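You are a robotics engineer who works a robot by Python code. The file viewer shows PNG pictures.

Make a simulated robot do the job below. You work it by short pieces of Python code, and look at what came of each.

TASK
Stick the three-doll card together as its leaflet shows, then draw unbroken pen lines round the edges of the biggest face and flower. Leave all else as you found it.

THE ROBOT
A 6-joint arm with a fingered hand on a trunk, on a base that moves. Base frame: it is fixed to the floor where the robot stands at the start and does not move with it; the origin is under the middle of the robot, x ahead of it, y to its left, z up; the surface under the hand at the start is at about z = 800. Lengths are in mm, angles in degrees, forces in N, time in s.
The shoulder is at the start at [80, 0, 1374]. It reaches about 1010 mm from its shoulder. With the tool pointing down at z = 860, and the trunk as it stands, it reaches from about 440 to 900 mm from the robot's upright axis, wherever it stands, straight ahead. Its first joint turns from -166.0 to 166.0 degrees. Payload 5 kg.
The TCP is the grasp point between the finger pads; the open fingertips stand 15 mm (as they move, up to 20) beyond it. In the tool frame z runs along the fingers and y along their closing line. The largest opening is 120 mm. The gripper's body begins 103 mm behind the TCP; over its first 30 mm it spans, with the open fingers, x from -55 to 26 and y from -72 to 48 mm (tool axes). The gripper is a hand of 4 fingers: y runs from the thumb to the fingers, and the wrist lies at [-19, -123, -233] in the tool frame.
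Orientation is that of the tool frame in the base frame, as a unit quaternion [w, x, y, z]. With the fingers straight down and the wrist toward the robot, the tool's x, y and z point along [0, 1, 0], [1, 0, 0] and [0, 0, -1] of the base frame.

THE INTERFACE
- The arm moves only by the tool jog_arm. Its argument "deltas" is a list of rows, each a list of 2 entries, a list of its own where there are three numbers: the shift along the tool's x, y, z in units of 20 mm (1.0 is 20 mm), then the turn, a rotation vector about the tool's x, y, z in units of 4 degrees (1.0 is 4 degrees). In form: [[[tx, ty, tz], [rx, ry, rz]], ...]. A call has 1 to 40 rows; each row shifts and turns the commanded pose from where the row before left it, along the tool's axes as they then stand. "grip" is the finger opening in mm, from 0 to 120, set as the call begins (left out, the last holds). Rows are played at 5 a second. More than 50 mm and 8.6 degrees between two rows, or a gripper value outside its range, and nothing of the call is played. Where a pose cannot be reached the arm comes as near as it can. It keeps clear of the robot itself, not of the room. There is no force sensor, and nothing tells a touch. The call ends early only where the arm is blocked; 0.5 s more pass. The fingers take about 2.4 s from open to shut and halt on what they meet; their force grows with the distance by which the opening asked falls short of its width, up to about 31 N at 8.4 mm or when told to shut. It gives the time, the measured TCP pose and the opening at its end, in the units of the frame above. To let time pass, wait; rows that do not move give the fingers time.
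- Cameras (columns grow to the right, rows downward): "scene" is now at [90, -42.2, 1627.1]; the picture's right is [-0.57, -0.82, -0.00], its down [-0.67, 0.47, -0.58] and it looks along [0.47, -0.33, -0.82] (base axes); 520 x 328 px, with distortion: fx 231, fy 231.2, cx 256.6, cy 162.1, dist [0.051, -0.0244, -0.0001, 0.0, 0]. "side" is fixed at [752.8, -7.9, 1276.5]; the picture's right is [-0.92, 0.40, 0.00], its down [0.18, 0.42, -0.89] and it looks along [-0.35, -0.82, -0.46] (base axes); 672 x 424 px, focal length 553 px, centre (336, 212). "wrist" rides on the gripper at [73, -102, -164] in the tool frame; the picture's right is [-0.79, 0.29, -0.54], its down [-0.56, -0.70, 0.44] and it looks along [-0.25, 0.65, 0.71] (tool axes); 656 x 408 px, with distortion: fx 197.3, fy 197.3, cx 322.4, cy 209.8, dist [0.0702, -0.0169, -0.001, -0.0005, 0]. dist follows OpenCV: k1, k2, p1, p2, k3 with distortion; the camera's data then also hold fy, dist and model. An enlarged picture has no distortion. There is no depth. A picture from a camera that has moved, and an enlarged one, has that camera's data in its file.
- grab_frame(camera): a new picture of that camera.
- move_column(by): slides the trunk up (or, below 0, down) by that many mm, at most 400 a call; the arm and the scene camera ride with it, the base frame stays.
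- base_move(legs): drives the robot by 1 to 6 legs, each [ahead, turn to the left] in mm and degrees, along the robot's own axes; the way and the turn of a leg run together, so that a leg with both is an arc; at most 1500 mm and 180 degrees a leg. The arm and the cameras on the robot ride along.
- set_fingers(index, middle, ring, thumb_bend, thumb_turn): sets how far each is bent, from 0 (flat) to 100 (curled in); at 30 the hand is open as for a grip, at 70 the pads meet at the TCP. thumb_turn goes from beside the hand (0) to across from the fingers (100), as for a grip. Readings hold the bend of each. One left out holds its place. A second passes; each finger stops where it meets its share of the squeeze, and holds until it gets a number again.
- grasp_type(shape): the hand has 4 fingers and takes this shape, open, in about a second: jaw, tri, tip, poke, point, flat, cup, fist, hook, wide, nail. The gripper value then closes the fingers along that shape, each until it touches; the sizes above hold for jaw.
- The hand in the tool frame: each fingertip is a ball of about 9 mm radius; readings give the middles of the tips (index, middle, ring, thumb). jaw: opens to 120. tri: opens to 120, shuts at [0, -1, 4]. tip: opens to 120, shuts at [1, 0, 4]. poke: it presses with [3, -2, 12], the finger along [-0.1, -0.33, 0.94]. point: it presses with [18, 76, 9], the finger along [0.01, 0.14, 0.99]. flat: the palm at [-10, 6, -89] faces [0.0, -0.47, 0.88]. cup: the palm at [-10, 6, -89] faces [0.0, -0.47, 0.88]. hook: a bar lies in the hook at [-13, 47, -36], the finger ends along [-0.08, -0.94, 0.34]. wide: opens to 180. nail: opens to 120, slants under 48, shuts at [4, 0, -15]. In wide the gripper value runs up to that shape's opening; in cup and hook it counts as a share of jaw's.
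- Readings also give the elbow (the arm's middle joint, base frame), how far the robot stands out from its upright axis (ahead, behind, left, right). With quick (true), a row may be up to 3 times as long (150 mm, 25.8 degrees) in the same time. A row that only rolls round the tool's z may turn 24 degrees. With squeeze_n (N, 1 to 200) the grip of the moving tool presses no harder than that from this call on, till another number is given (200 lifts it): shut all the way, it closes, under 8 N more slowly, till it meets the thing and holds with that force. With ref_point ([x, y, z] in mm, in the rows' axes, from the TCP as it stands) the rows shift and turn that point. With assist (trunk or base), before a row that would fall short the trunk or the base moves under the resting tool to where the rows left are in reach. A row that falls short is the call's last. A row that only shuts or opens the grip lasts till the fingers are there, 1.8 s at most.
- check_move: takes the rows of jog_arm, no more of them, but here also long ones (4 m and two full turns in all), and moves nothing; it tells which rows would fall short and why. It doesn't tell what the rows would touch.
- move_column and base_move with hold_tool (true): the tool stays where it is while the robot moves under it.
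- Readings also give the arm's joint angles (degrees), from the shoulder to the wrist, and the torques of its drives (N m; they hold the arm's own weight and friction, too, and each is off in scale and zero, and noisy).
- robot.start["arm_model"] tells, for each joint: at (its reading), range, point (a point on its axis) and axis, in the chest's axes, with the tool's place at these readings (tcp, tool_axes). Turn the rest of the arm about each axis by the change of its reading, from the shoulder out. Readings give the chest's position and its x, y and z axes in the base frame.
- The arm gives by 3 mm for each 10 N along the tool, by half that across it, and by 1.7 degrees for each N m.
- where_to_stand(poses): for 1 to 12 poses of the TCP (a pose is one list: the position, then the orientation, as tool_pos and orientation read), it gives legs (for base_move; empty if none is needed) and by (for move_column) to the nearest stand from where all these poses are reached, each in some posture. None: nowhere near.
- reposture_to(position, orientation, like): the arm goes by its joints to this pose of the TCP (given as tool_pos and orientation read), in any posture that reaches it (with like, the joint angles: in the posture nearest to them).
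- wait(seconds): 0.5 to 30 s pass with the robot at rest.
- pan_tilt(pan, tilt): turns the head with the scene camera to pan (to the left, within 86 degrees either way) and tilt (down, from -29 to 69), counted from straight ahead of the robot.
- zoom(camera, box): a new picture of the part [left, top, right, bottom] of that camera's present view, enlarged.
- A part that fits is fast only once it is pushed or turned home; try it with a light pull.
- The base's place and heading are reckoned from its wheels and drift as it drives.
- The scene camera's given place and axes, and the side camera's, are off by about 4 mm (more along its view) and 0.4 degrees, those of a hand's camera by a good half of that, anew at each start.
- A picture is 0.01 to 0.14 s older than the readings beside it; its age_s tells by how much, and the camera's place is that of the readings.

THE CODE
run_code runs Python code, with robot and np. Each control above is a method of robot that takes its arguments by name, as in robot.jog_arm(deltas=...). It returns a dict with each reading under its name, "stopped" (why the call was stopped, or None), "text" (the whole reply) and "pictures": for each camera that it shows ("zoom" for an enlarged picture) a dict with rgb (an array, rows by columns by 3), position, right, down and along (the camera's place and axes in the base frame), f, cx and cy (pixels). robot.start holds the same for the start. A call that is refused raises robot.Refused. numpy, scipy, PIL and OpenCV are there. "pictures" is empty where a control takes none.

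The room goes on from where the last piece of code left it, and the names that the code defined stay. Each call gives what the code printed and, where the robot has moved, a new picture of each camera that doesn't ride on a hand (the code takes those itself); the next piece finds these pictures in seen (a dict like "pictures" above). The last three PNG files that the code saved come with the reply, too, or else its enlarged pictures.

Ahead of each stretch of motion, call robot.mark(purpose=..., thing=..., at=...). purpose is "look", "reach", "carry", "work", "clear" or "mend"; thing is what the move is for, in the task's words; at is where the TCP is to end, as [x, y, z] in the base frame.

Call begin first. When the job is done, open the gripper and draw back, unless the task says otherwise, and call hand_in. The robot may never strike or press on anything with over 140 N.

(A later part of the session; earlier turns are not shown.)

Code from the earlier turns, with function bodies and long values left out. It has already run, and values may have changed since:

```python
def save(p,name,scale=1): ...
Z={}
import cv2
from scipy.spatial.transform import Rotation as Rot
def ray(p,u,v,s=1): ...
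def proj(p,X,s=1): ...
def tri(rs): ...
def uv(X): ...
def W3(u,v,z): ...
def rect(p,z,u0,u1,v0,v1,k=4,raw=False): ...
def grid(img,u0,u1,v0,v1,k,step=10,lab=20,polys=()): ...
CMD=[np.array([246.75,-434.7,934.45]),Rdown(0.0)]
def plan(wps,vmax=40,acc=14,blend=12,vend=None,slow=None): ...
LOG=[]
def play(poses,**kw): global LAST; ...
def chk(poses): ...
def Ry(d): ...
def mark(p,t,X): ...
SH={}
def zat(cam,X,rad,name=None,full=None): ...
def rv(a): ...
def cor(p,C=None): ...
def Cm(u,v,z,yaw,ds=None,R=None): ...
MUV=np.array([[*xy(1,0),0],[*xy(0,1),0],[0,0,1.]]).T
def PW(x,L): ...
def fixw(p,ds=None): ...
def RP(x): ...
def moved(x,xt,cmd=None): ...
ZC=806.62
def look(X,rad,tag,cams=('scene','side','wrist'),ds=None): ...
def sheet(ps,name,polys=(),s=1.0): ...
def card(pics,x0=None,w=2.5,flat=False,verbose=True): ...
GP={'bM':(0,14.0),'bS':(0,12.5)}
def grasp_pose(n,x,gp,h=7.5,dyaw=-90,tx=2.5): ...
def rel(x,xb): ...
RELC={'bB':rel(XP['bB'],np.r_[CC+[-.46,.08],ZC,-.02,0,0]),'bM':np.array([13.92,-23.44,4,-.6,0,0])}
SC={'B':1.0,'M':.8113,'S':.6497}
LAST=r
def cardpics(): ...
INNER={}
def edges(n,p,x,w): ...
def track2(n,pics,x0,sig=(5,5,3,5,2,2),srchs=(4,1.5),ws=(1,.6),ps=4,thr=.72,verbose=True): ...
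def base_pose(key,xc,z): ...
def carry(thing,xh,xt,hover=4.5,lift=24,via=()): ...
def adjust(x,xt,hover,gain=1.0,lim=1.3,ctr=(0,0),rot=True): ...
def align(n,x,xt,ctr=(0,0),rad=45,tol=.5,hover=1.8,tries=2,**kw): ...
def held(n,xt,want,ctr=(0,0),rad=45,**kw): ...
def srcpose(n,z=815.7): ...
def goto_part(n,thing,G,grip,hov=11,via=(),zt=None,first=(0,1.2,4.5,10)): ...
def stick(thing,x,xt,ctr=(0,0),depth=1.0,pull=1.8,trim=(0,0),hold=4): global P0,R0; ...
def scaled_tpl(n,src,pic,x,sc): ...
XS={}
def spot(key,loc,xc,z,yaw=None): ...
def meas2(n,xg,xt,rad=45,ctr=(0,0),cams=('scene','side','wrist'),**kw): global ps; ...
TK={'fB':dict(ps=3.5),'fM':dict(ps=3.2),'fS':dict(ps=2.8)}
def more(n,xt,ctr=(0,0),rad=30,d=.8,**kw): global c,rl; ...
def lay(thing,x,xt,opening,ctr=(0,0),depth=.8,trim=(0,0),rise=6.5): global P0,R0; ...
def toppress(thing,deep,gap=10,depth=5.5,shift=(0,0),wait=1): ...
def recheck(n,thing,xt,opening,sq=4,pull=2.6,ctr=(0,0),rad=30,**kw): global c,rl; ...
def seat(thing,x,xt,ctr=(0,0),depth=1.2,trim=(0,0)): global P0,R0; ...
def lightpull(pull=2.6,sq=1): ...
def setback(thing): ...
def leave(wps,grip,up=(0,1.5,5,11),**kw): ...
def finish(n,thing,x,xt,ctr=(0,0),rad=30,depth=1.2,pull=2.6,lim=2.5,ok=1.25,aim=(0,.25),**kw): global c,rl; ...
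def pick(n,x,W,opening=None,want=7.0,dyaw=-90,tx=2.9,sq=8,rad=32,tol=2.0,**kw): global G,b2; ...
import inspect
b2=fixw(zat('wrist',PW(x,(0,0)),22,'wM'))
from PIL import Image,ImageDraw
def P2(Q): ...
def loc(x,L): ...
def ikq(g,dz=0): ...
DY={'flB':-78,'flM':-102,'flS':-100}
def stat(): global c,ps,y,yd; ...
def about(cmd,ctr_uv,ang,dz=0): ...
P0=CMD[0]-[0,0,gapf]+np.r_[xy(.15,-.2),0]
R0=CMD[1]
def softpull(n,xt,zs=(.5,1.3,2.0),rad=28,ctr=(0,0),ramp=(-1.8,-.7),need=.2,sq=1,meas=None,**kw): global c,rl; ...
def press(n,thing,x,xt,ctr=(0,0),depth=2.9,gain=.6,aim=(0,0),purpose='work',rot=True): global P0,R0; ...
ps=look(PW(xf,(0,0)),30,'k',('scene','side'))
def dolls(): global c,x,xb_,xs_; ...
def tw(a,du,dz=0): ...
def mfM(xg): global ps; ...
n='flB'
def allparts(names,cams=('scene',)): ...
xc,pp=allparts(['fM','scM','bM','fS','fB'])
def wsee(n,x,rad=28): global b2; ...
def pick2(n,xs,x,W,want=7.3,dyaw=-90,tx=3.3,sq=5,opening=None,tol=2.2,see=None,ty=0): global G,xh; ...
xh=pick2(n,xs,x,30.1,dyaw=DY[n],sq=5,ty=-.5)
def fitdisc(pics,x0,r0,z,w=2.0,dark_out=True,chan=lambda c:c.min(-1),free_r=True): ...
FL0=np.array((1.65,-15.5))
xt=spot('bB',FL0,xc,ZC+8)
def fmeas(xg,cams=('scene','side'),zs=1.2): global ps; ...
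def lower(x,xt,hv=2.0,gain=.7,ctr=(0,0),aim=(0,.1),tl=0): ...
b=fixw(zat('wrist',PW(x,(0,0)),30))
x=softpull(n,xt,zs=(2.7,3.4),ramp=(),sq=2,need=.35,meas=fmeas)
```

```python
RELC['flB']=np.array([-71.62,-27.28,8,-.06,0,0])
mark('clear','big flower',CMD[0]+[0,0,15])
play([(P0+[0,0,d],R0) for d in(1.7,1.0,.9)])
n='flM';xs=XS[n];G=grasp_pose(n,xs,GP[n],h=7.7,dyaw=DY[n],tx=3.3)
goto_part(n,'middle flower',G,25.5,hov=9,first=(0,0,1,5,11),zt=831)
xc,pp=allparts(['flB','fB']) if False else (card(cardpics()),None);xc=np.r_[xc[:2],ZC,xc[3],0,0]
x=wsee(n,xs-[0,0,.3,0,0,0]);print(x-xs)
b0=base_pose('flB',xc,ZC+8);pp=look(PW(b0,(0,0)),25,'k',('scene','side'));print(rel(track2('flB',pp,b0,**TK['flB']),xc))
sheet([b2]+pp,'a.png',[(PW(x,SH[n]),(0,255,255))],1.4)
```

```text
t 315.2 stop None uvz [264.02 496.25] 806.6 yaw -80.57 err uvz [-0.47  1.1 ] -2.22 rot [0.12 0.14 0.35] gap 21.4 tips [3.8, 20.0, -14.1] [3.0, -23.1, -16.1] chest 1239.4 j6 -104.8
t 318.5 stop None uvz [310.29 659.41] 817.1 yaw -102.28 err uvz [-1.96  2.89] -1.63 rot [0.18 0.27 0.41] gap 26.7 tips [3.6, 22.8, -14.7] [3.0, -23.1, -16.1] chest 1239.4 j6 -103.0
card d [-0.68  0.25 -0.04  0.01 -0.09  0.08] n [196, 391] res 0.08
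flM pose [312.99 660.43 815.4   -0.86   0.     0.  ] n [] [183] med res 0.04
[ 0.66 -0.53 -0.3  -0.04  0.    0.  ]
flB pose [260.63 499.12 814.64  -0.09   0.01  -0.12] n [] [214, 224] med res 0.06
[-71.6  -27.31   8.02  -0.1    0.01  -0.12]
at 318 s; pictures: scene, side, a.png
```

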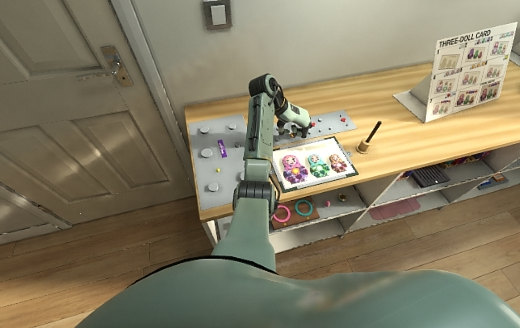

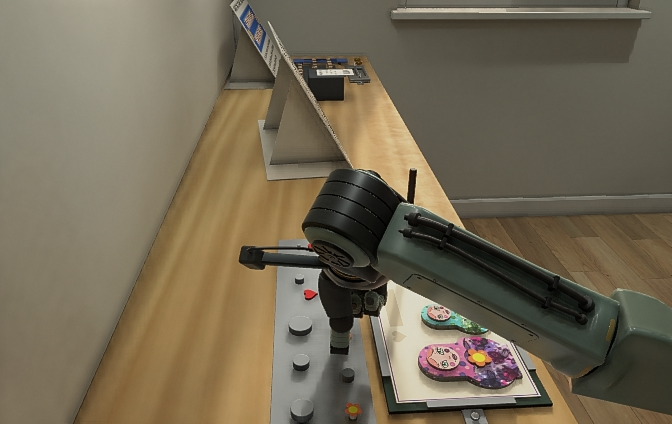

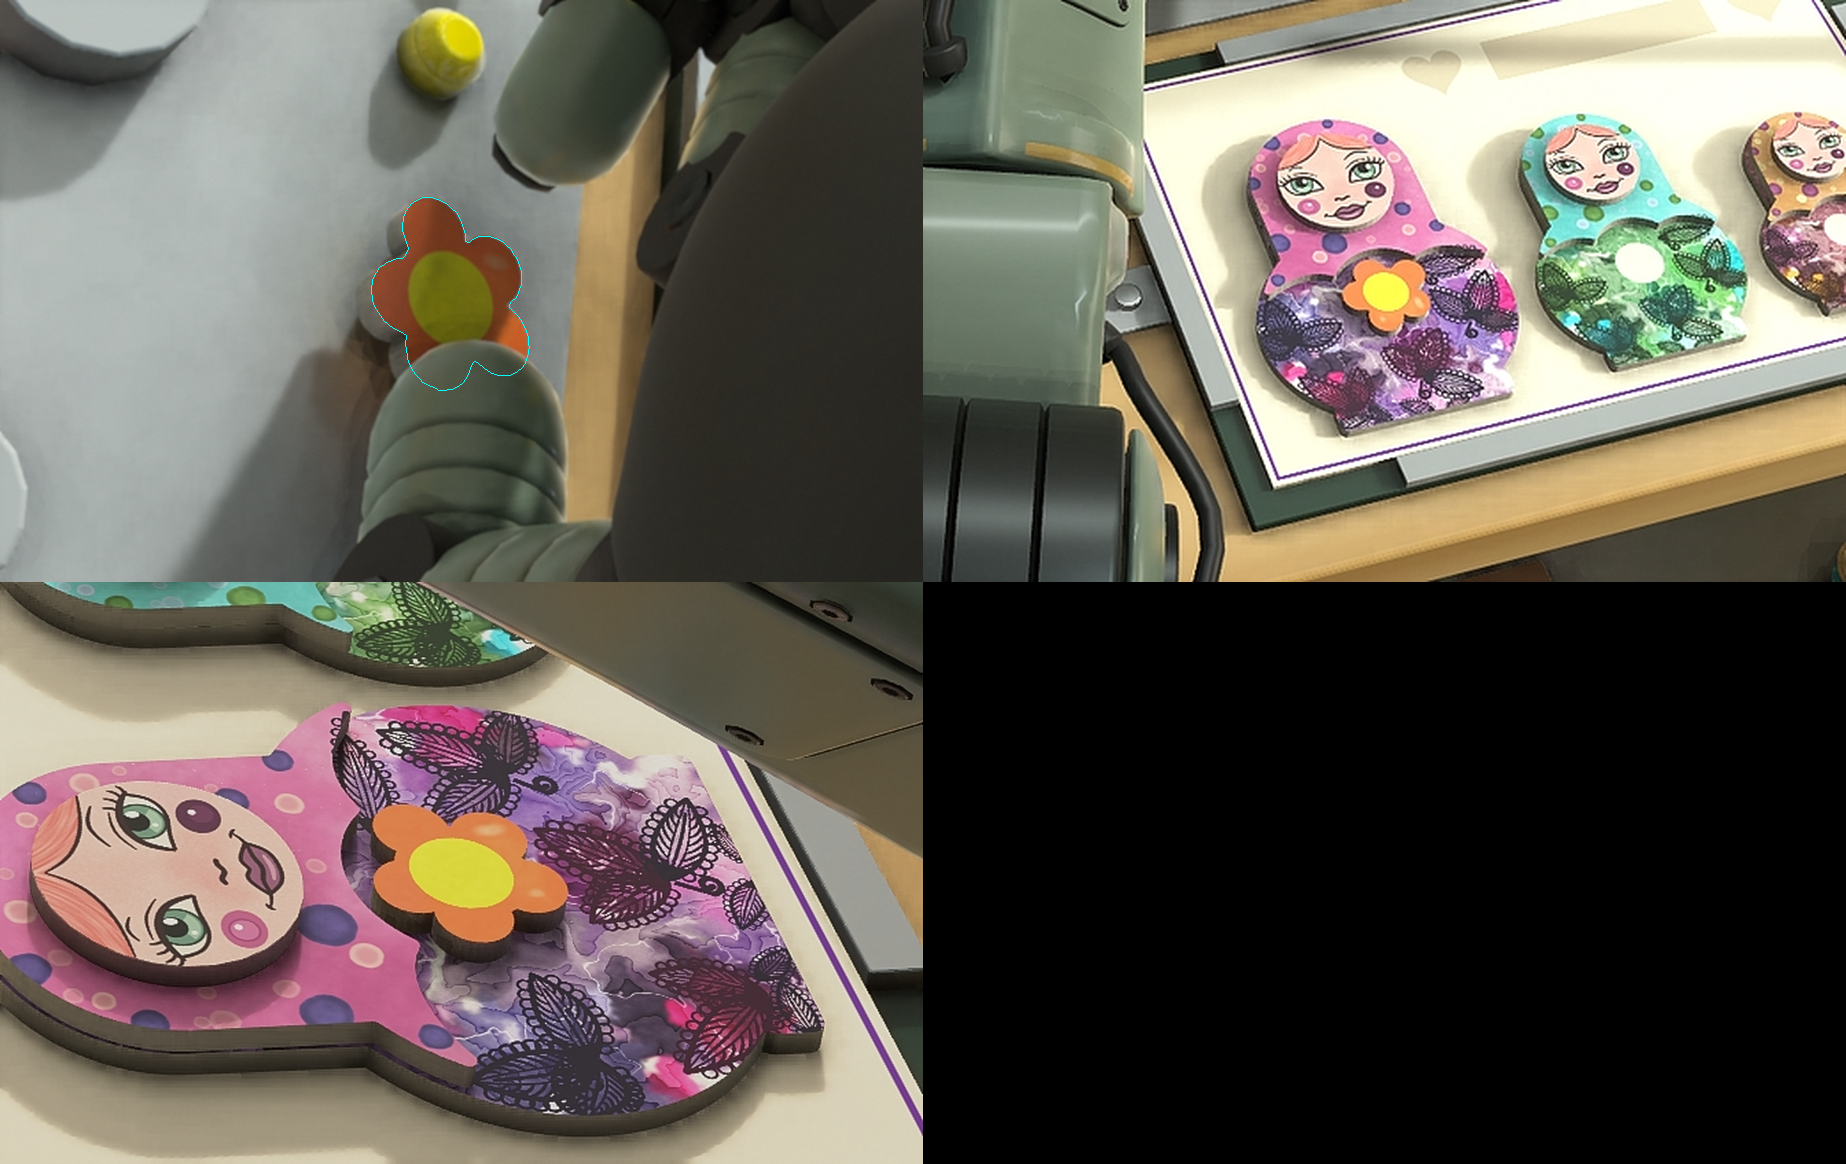

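```python
xh=pick2(n,xs,x,23.0,dyaw=DY[n],sq=5,ty=-1)
xt=spot('bM',np.array((1.65,-15.6))*SC['M'],xc,ZC+8);print(xt)
carry('middle flower',xh,xt,hover=5,lift=23)
x=fmeas(xt+[0,0,5,0,0,0]);b=fixw(zat('wrist',PW(x,(0,0)),30));sheet(ps+[b],'a.png',[(PW(x,SH[n]),(0,255,255))],1.4)
```

```text
t 319.5 stop None uvz [312.34 658.12] 807.9 yaw -102.28 err uvz [-1.29  2.13] -1.83 rot [0.18 0.27 0.41] gap 26.7 tips [3.6, 22.8, -14.7] [3.0, -23.1, -16.1] chest 1239.4 j6 -101.9
flM pose [312.38 661.03 815.7   -0.89   0.     0.  ] n [] [197] med res 0.07
part in tool [ 3.6  -1.43 -7.3 ]
t 321.8 stop None uvz [312.14 658.37] 808.8 yaw -102.28 err uvz [-1.48  2.38] -0.93 rot [0.18 0.27 0.41] gap 1.2 tips [4.6, 8.4, -13.9] [3.1, -11.3, -17.5] chest 1239.4 j6 -102.0
flM pose [311.22 660.85 815.7  -15.15   0.     0.  ] n [] [35] med res 0.13
held in tool [ 3.24 -2.59 -7.3 ]
Traceback (most recent call last):
  File "code153", line 1, in <module>
    xh=pick2(n,xs,x,23.0,dyaw=DY[n],sq=5,ty=-1)
  File "code147", line 18, in pick2
    if abs(r['finger_gap']-(W-8.3))>tol:save(b2,'a.png',2);raise RuntimeError('odd gap')
                                                           ^^^^^^^^^^^^^^^^^^^^^^^^^^^^^
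RuntimeError: odd gap
at 322 s; pictures: scene, side, a.png
```

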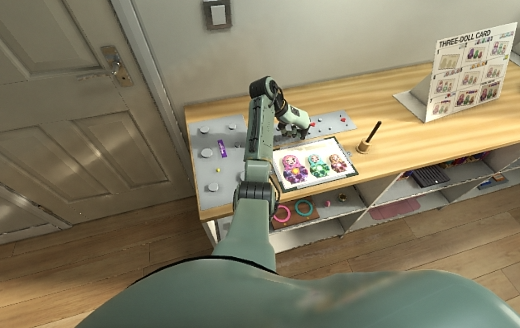

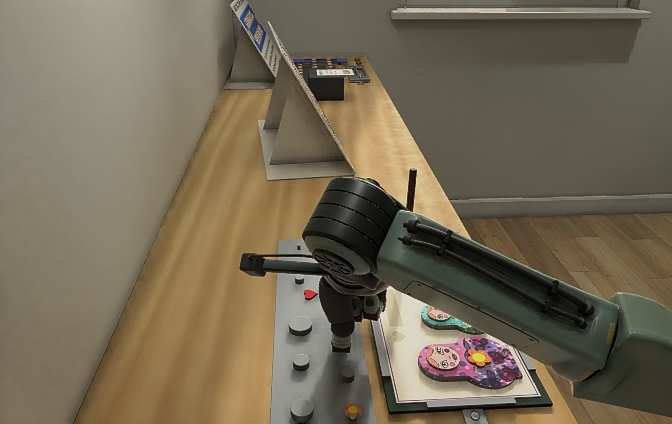

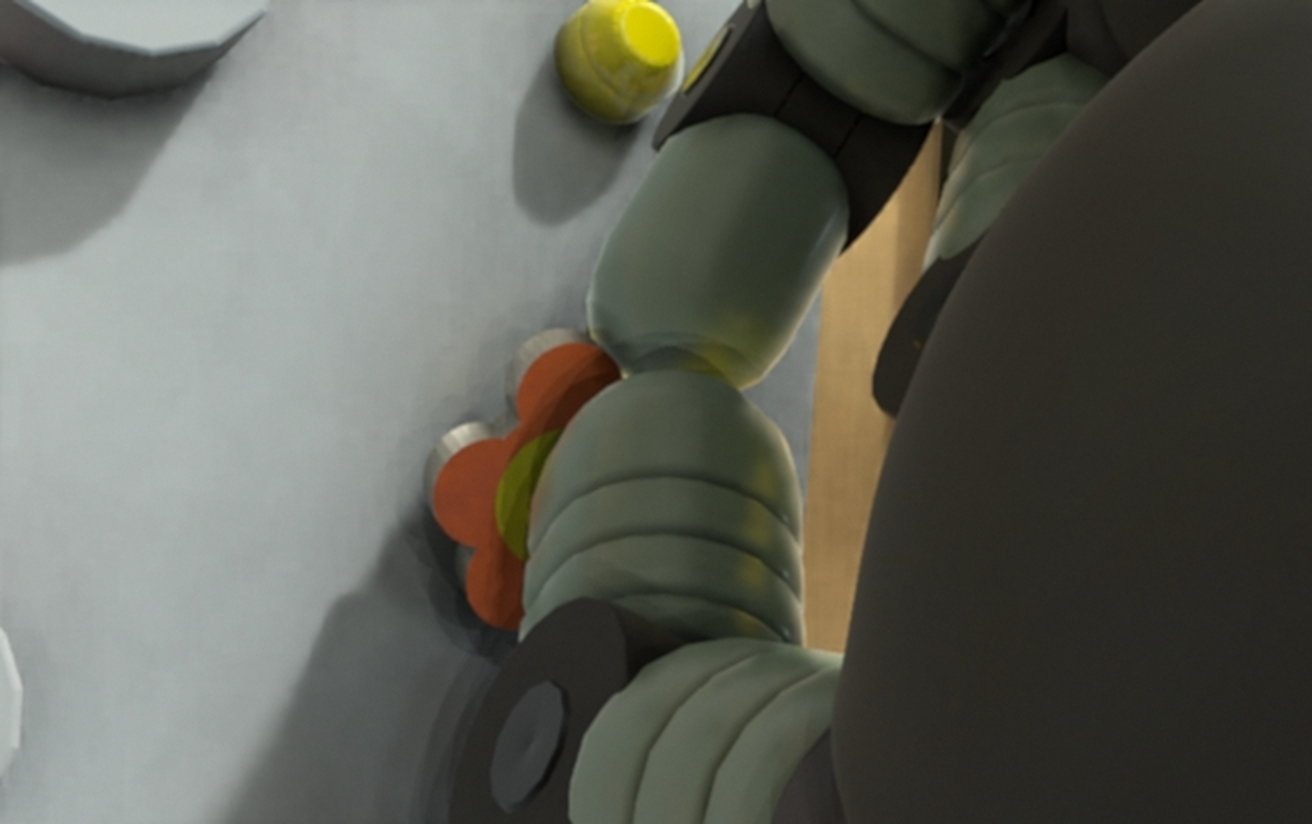

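```python
ps=look(PW(xs,(0,0)),20,'k');sheet(ps,'a.png',[(PW(xs,SH[n]),(0,255,255))],1.5);print(LAST['joint torques'],LOG[-2][2]['joint torques'])
```

```text
[0.78, 33.9, 0.44, 9.07, -1.44, 0.13, -0.12] [0.96, 35.24, 0.07, 10.03, -1.66, 0.35, -0.01]
at 322 s; pictures: a.png
```

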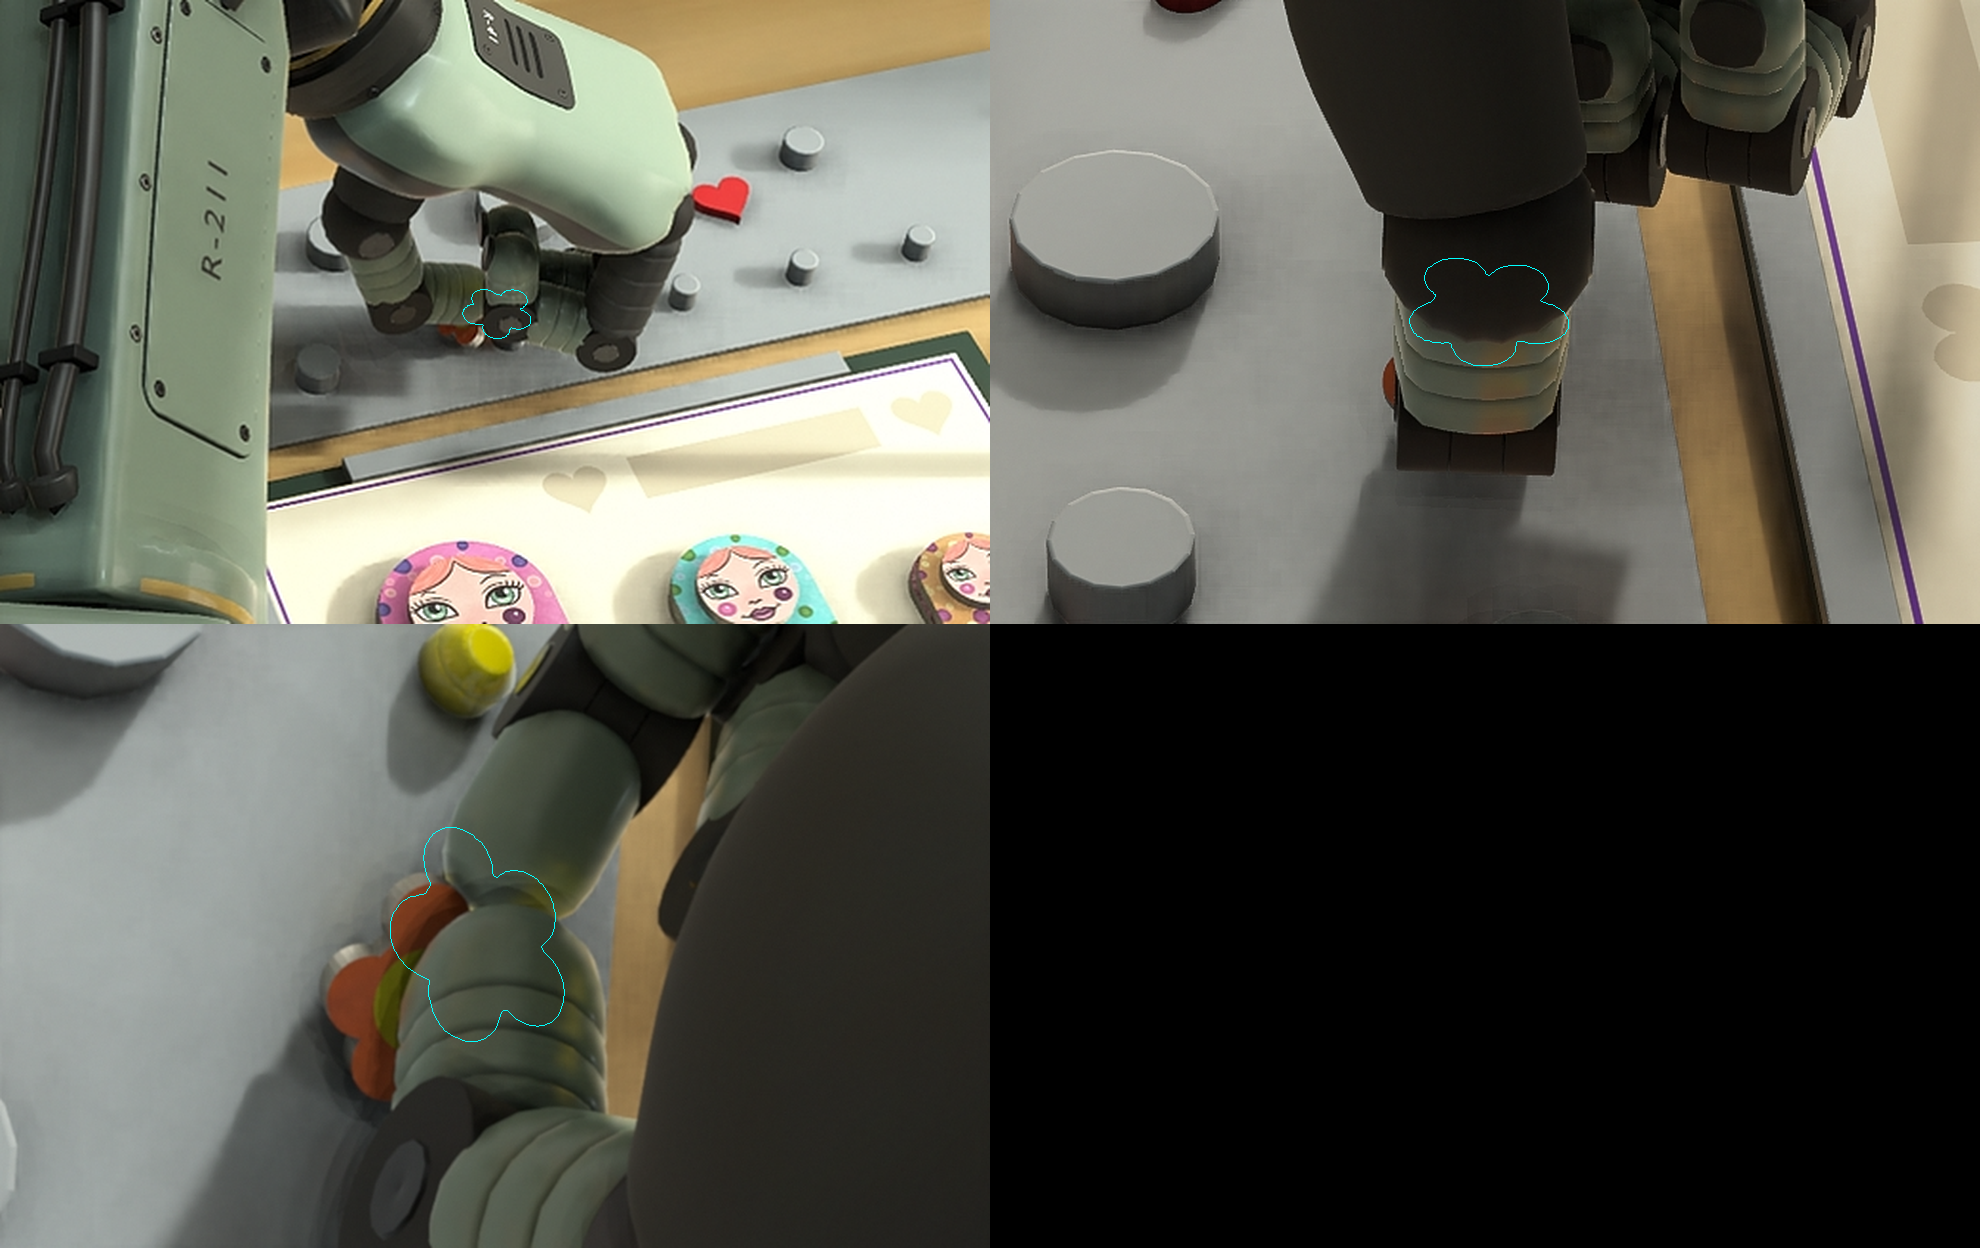

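```python
mark('mend','middle flower',CMD[0]+[0,0,14]);P=CMD[0].copy();R=CMD[1]
play([(P+[0,0,d],R) for d in(1,2.2,4,6)])
play([(P+[0,0,d],R) for d in(10,14,16,16)],grip=27,squeeze_n=8)
ps=look(W3(302,661,809),20,'k');sheet(ps,'a.png',[],1.5)
```

```text
t 322.8 stop None uvz [311.18 656.87] 812.7 yaw -102.28 err uvz [-2.44  0.88] -3.03 rot [0.18 0.27 0.41] gap 0.6 tips [5.2, 7.1, -15.0] [3.5, -12.9, -16.1] chest 1239.4 j6 -102.6
t 324.1 stop None uvz [312.03 657.16] 824.9 yaw -102.28 err uvz [-1.59  1.17] -0.83 rot [0.18 0.27 0.41] gap 27.7 tips [4.3, 23.4, -14.8] [2.0, -24.8, -15.3] chest 1239.4 j6 -103.7
at 324 s; pictures: scene, side, a.png
```

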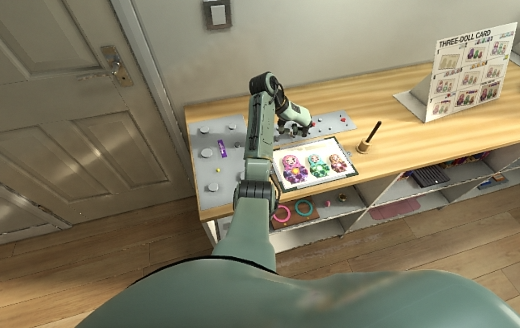

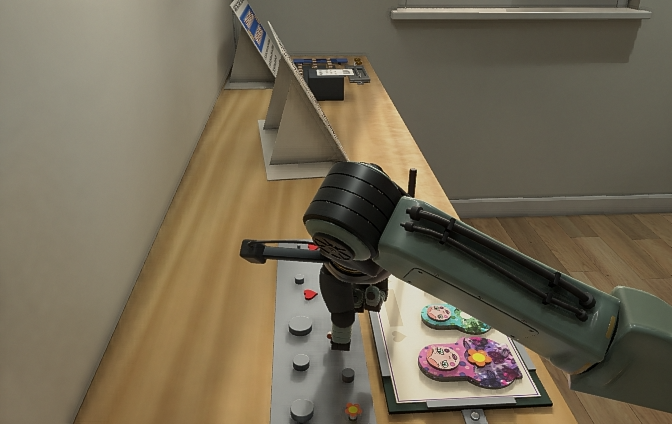

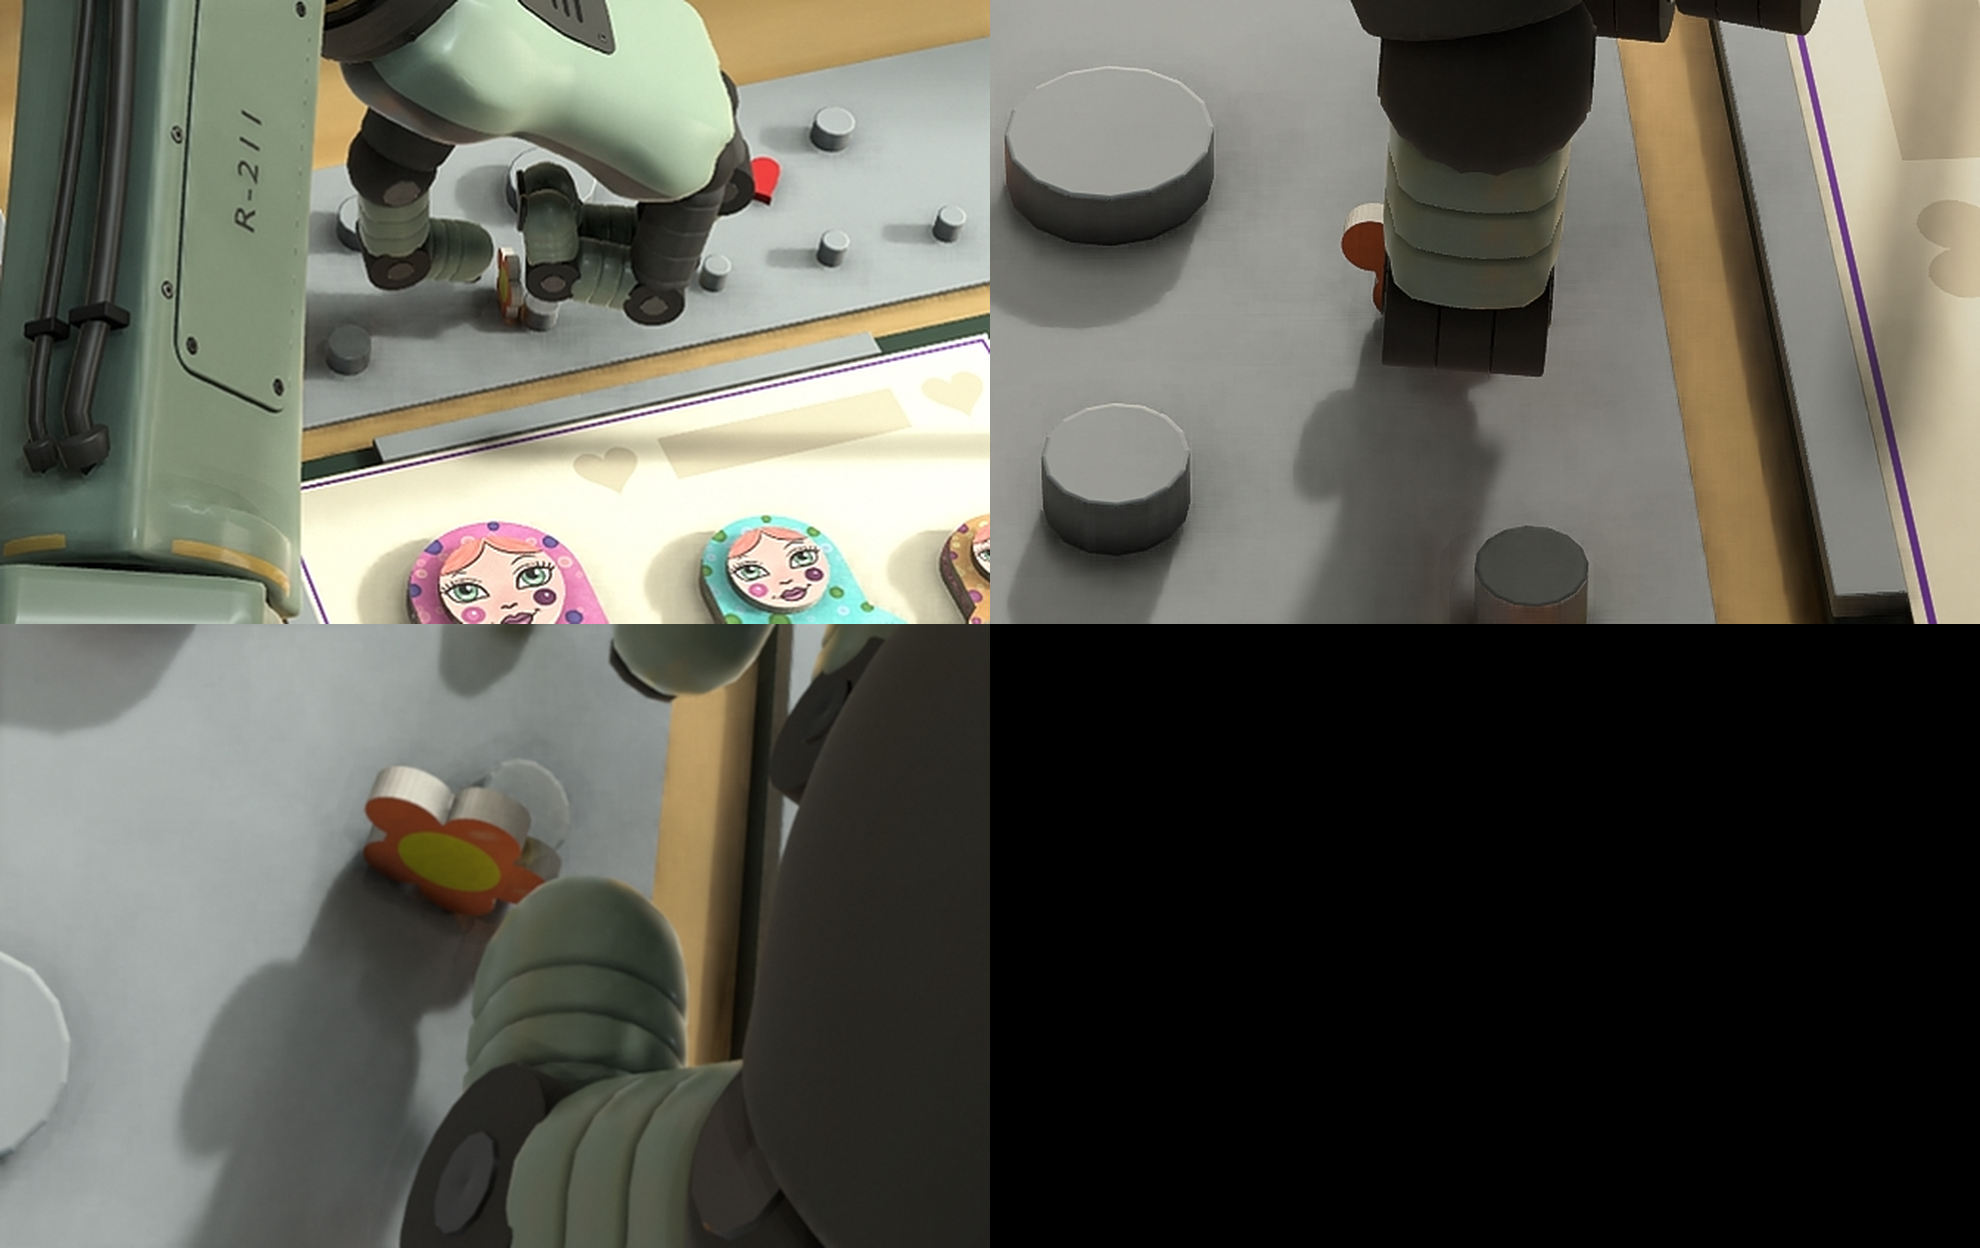

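```python
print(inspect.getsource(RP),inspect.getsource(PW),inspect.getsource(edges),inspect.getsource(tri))
save(ps[2],'a.png',2);p0=ps[0];Image.fromarray(p0['rgb'][130:240,220:340].astype(np.uint8)).resize((1200,1100),Image.BICUBIC).save('b.png')
```

```text
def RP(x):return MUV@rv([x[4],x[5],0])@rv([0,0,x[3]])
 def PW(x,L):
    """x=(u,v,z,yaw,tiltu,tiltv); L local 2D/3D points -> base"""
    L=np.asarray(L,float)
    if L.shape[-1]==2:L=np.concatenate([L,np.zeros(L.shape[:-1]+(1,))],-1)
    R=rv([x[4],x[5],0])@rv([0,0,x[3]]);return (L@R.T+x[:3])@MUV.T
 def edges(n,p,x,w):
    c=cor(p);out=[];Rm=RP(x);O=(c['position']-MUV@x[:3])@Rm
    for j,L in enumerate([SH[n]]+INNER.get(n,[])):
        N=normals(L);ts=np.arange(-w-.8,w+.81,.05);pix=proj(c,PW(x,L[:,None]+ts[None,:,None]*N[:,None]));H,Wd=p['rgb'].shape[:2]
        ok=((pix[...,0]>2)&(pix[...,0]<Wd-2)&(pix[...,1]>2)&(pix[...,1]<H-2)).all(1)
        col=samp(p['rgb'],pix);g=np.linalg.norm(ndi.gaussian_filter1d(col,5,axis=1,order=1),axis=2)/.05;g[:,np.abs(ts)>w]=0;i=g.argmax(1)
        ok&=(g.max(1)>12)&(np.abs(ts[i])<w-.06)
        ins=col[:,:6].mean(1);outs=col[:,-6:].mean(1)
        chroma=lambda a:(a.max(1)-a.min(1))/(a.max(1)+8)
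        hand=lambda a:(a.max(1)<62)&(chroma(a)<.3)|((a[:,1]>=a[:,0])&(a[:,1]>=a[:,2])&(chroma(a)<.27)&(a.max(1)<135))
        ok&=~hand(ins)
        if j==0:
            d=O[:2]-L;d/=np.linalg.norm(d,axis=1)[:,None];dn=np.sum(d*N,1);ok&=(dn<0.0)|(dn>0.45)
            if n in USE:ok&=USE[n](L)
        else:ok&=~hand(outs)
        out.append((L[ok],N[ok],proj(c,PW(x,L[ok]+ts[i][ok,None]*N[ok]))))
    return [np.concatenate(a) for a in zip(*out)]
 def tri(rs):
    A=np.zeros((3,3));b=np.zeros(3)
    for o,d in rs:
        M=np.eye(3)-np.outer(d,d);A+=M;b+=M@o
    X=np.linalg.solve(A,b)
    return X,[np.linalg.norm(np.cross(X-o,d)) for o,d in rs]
at 324 s; pictures: a.png, b.png
```

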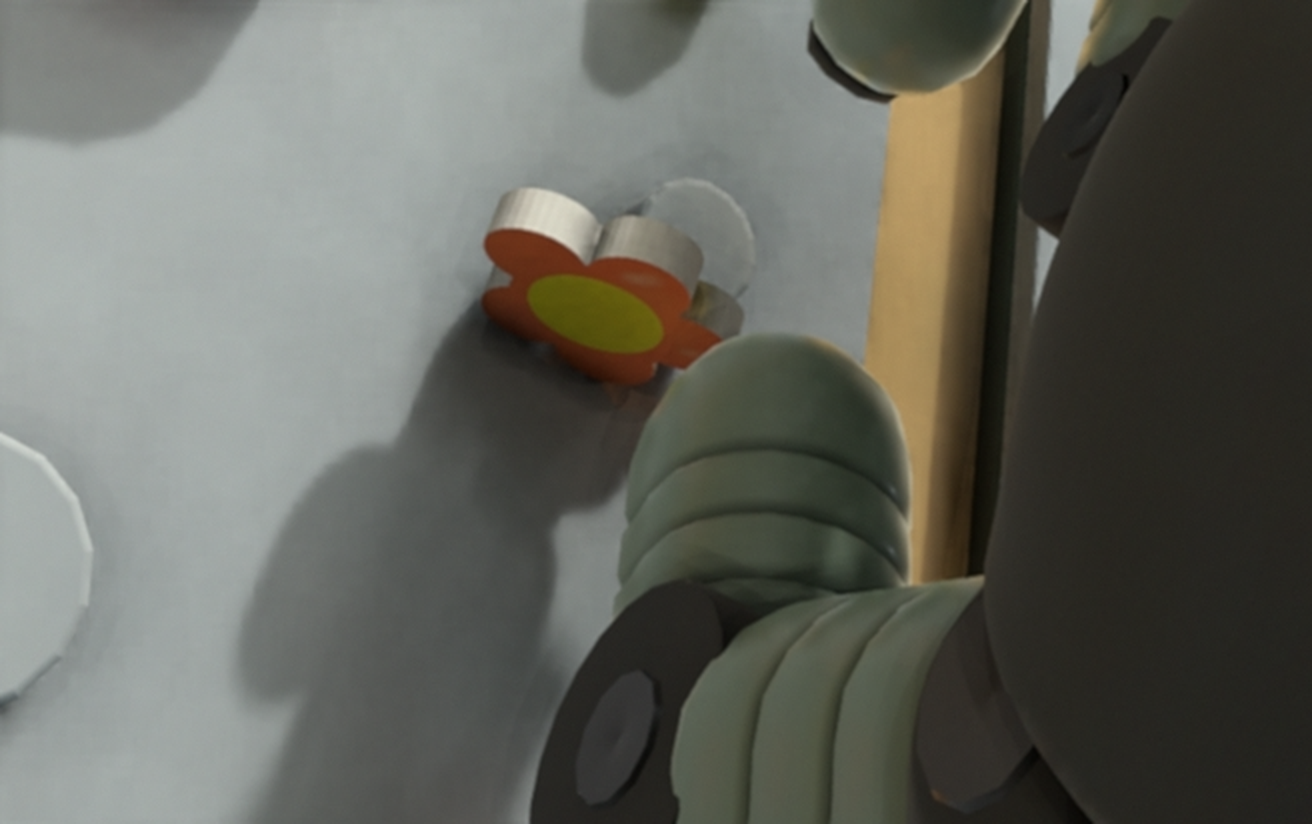

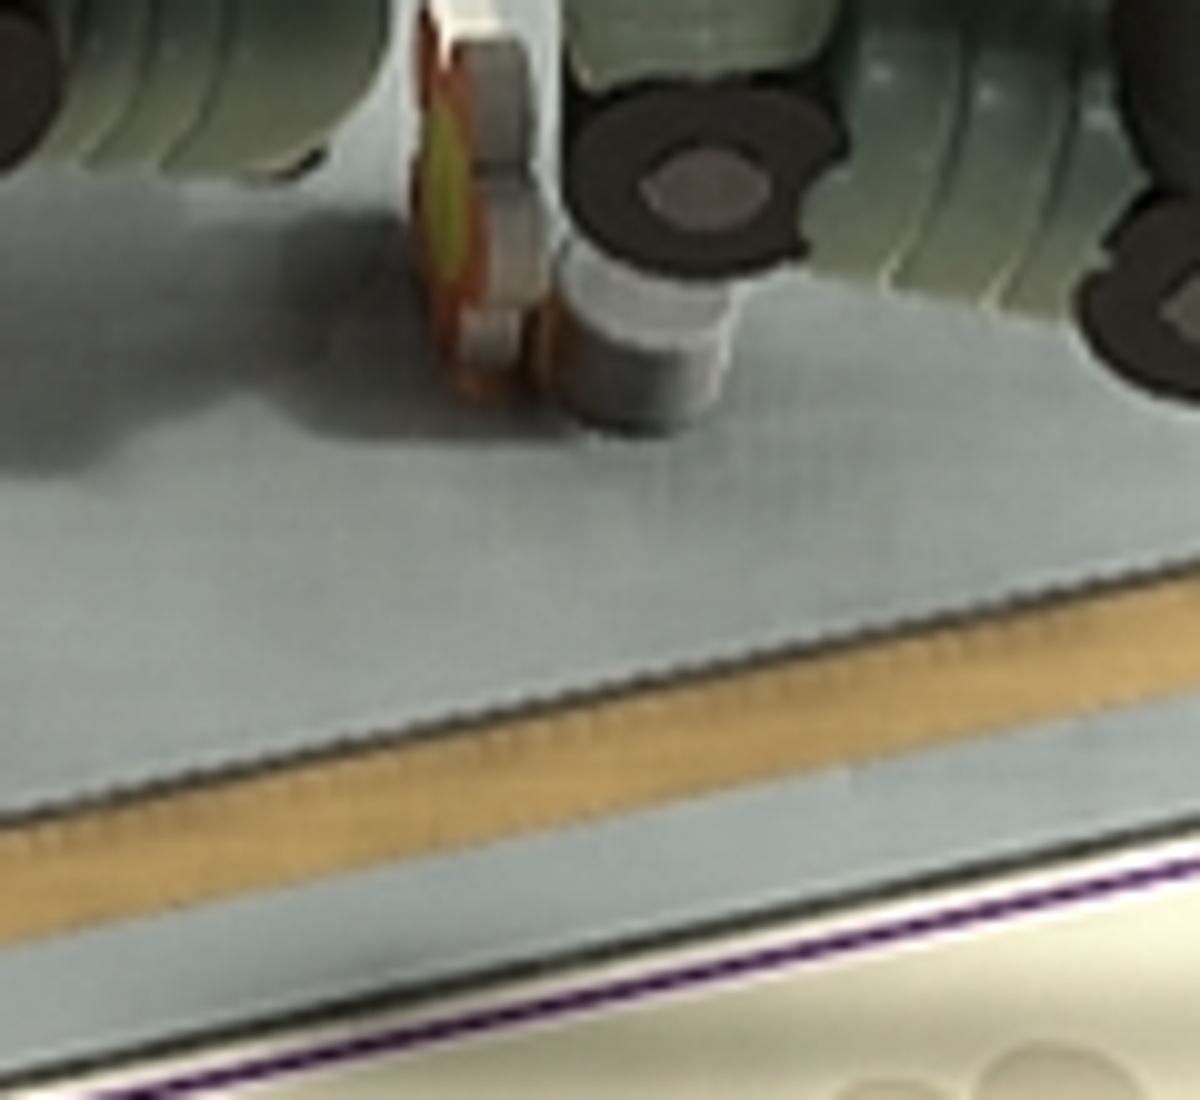

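```python
pw=ps[2];X,e_=tri([ray(cor(pw),595/2,314/2),ray(cor(p0),220+44.5-.5,130+18.5-.5)]);print(uv(X),X[2],e_)
rgb=pw['rgb'].astype(float);om=((rgb[...,0]>1.5*rgb[...,2]+10)&(rgb[...,0]>70));om[:,375:]=0;om[195:]=0;om[:110]=0
ym=om&(rgb[...,1]>.8*rgb[...,0])
def RS(psi,lean,phi):return MUV@rv([0,0,psi])@rv([0,-90+lean,0])@rv([0,0,phi])
def msk(L,Rm,X0):
    m=np.zeros((om.shape[0]*4,om.shape[1]*4),np.uint8);cv2.fillPoly(m,[np.round((proj(cor(pw),X0+np.c_[L,0*L[:,0]]@Rm.T)+.5)*4-.5).astype(np.int32)],1);return cv2.resize(m.astype(np.float32),om.shape[::-1],interpolation=cv2.INTER_AREA)
from scipy.optimize import minimize
def cost(y):
    Rm=RS(*y[:3]);X0=X+y[3:]*.2;return np.abs(msk(SH['flM'],Rm,X0)-om).sum()+np.abs(msk(INNER['flM'][0],Rm,X0)-ym).sum()+.5*np.sum(y[3:]**2)
best=min((minimize(cost,[ps_,0,ph,0,0,0],method='Nelder-Mead',options=dict(initial_simplex=np.r_[[np.zeros(6)],np.eye(6)*5]+[ps_,0,ph,0,0,0],maxfev=500)) for ps_ in(-10,) for ph in(-40,-20,0,20)),key=lambda s:s.fun);print(best.x,best.fun,om.sum())
Rf=RS(*best.x[:3]);Xf=X+best.x[3:]*.2;O=Xf+np.c_[SH['flM'],0*SH['flM'][:,0]]@Rf.T
print('z range',O[:,2].min(),O[:,2].max());k=O[:,2]>O[:,2].max()-5
print([(uv(o).round(1).tolist(),o[2].round(1)) for o in O[k][::5]])
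sheet([pw,p0],'a.png',[(O,(0,255,255)),(O-4*Rf[:,2],(0,0,255))],1.6)
```

```text
[307.41 669.4 ] 813.990963588356 [np.float64(0.7700062580797679), np.float64(0.7700062580797876)]
[-9.85 -2.72 43.69 -3.68 -4.8  -0.56] 1034.516464517445 4983
z range 803.5022640320267 826.0841890299698
[([306.7, 660.5], np.float64(821.2)), ([307.1, 662.5], np.float64(821.5)), ([307.5, 664.9], np.float64(821.6)), ([307.5, 665.4], np.float64(823.5)), ([307.6, 666.7], np.float64(825.1)), ([307.9, 668.5], np.float64(826.0)), ([308.2, 670.5], np.float64(826.0)), ([308.6, 672.3], np.float64(825.0)), ([308.9, 673.5], np.float64(823.4)), ([309.0, 673.9], np.float64(821.4)), ([309.6, 677.2], np.float64(821.5))]
at 324 s; pictures: none, as the robot has not moved
```

```python
def cost(y):
    Rm=RS(*y[:3]);X0=X+y[3:]*.2;return np.abs(msk(SH['flM'],Rm,X0)-om).sum()+np.abs(msk(INNER['flM'][0],Rm,X0)-ym).sum()+.5*np.sum(y[3:]**2)
cand=sorted((cost(np.array([ps_,ln,ph,-3,-4,0.])),ps_,ln,ph) for ps_ in(-20,-10,0) for ln in(-5,5) for ph in range(-180,180,12))[:6];print(cand)
rs=[minimize(cost,[a,b_,c_,-3,-4,0],method='Nelder-Mead',options=dict(initial_simplex=np.r_[[np.zeros(6)],np.eye(6)*4]+[a,b_,c_,-3,-4,0],maxfev=400)) for _,a,b_,c_ in cand[:4]]
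for s in rs:print(s.x,s.fun)
best=min(rs,key=lambda s:s.fun);Rf=RS(*best.x[:3]);Xf=X+best.x[3:]*.2;O=Xf+np.c_[SH['flM'],0*SH['flM'][:,0]]@Rf.T
print('z range',O[:,2].min(),O[:,2].max(),uv(Xf),Xf[2])
im=Image.fromarray(pw['rgb'].astype(np.uint8)).resize((pw['rgb'].shape[1]*2,pw['rgb'].shape[0]*2),Image.BICUBIC);d=ImageDraw.Draw(im)
for Q,col in((O,'cyan'),(O-4*Rf[:,2],'blue')):d.line([tuple(q) for q in (proj(cor(pw),Q)+.5)*2],fill=col)
im.save('fl.png')
```

```text
[(np.float64(1328.625), -10, -5, 48), (np.float64(1433.375), -10, -5, 36), (np.float64(1540.9375), -10, -5, -24), (np.float64(1632.875), -10, -5, 120), (np.float64(1638.3125), -10, -5, 108), (np.float64(1697.8125), -10, -5, -168)]
[-9.86 -2.93 44.18 -2.42 -4.21  1.88] 1039.2884655009289
[-9.9  -2.64 43.82 -4.24 -5.17 -1.4 ] 1033.9004700202554
[-12.63  -4.94 -27.52  -0.02  -5.58   3.06] 1269.6806910132336
[ -9.57  -2.34 113.    -1.51  -3.75   3.45] 1325.8950914654542
z range 803.3253847226912 825.9167837897279 [308.67 668.94] 813.710803603115
at 324 s; pictures: fl.png
```

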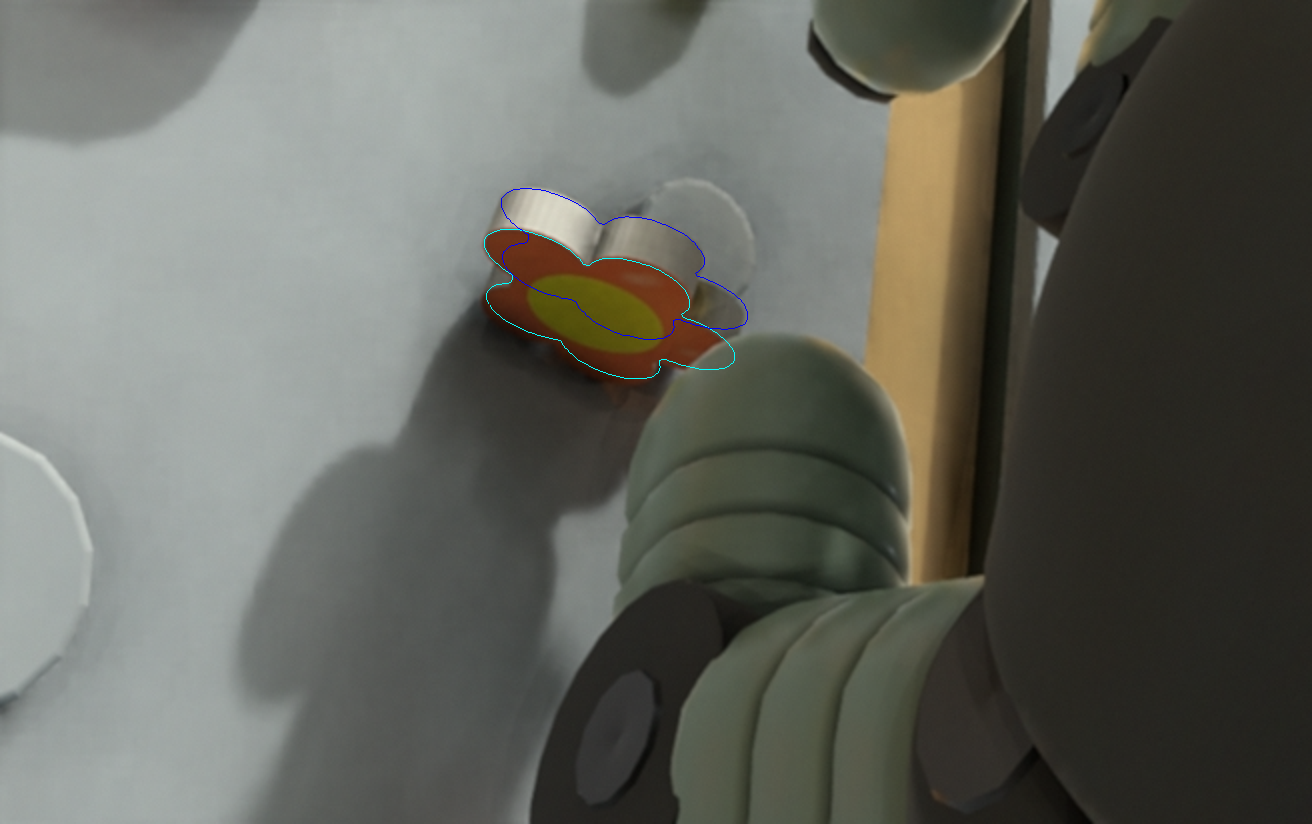

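```python
def onz(p,px,py,z):
    o,d=ray(cor(p),px,py);return uv(o+d*(z-o[2])/d[2])
for q in[(349,345),(716,265),(833,240),(950,217),(833,122)]:print('scene',onz(ps[0],q[0]/1.904,q[1]/1.904,811.8))
for q,e2 in[((120,130),(224,135)),((126,453),(200,455)),((542,565),(598,566))]:
    a=onz(ps[1],q[0]/1.473,q[1]/1.473,811.8);print('side',a,np.linalg.norm(a-onz(ps[1],e2[0]/1.473,e2[1]/1.473,811.8)))
a=onz(pw,692/2,245/2,811.8);print('wrist',a,np.linalg.norm(a-onz(pw,754/2,250/2,811.8)))
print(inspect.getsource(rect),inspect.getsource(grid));print(list(Z.keys()))
```

```text
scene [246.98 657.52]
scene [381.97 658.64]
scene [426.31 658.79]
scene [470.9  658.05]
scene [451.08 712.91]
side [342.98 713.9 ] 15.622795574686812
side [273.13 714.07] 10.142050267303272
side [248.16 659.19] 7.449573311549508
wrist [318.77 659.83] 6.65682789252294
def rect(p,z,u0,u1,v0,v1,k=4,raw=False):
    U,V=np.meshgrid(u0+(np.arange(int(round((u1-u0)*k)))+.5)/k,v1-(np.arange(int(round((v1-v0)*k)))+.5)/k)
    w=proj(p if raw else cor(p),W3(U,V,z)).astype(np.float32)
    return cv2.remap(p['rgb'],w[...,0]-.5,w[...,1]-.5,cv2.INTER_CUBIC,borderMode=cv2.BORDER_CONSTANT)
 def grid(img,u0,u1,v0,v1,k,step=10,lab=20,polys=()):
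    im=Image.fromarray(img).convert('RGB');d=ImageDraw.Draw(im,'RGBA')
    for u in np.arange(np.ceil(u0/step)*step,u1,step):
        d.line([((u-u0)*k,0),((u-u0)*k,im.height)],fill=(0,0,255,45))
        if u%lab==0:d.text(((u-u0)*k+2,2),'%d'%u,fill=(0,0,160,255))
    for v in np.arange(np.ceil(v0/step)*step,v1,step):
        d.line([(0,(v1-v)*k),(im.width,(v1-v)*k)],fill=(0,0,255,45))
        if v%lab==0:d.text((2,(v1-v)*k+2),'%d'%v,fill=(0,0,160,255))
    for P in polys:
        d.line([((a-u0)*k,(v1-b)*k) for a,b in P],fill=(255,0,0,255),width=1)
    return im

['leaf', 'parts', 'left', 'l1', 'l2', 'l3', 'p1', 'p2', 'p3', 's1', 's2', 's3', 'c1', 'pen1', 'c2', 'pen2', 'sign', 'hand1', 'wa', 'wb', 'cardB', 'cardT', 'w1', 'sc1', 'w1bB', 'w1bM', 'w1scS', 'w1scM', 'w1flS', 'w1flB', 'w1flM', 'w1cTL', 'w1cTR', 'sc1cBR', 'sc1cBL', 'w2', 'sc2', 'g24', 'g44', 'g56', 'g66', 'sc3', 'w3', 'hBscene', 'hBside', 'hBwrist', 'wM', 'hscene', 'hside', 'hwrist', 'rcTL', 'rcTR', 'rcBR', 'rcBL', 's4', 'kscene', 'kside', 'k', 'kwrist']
at 324 s; pictures: none, as the robot has not moved
```

```python
def Rroll(yaw,roll):return Ry(yaw)@Rot.from_rotvec([np.radians(roll),0,0]).as_matrix()
def poseat(u,v,z,R,tp):
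    Xq=W3(u,v,z)-R@np.array(tp);return Cm(*uv(Xq),Xq[2],0,R=R)
TP=(4.2,-2,-15.7);GA=poseat(310.0,670.3,821.2,Rroll(-100,-4.5),TP);GB_=poseat(285,692,821.4,Rroll(-112,-4.5),TP);print(ikq(GA),ikq(GB_),ikq(GB_,14))
mark('mend','middle flower',GA[0])
A=GA[0].copy();A[2]=CMD[0][2];pl=plan([(A,GA[1]),GA],vmax=6,acc=3,blend=3);pl.append(pl[-1]);chk(pl);play(pl,grip=20)
ps=look(W3(309,669,818),20,'k');sheet(ps,'a.png',[(O,(0,255,255))],1.5)
```

```text
(array([ 38.,  40.,   0.,  69., -42., -99.,  71.]), np.float64(0.0)) (array([  34.,   48.,    0.,   54.,  -43., -103.,   87.]), np.float64(0.0)) (array([  34.,   48.,    0.,   56.,  -43., -105.,   85.]), np.float64(0.0))
8 rows: every row is in reach
fingertips at the last pose, as now bent (base frame): [[519.0, -535.0, 822.0], [520.0, -501.0, 862.0], [504.0, -487.0, 870.0], [540.0, -493.0, 819.0]]
t 325.8 stop None uvz [312.31 666.05] 804.5 yaw -99.54 err uvz [-1.08  1.43] -2.54 rot [0.21 0.4  0.31] gap 21.3 tips [4.7, 19.9, -15.0] [3.0, -20.3, -16.0] chest 1239.4 j6 -98.6
at 326 s; pictures: scene, side, a.png
```

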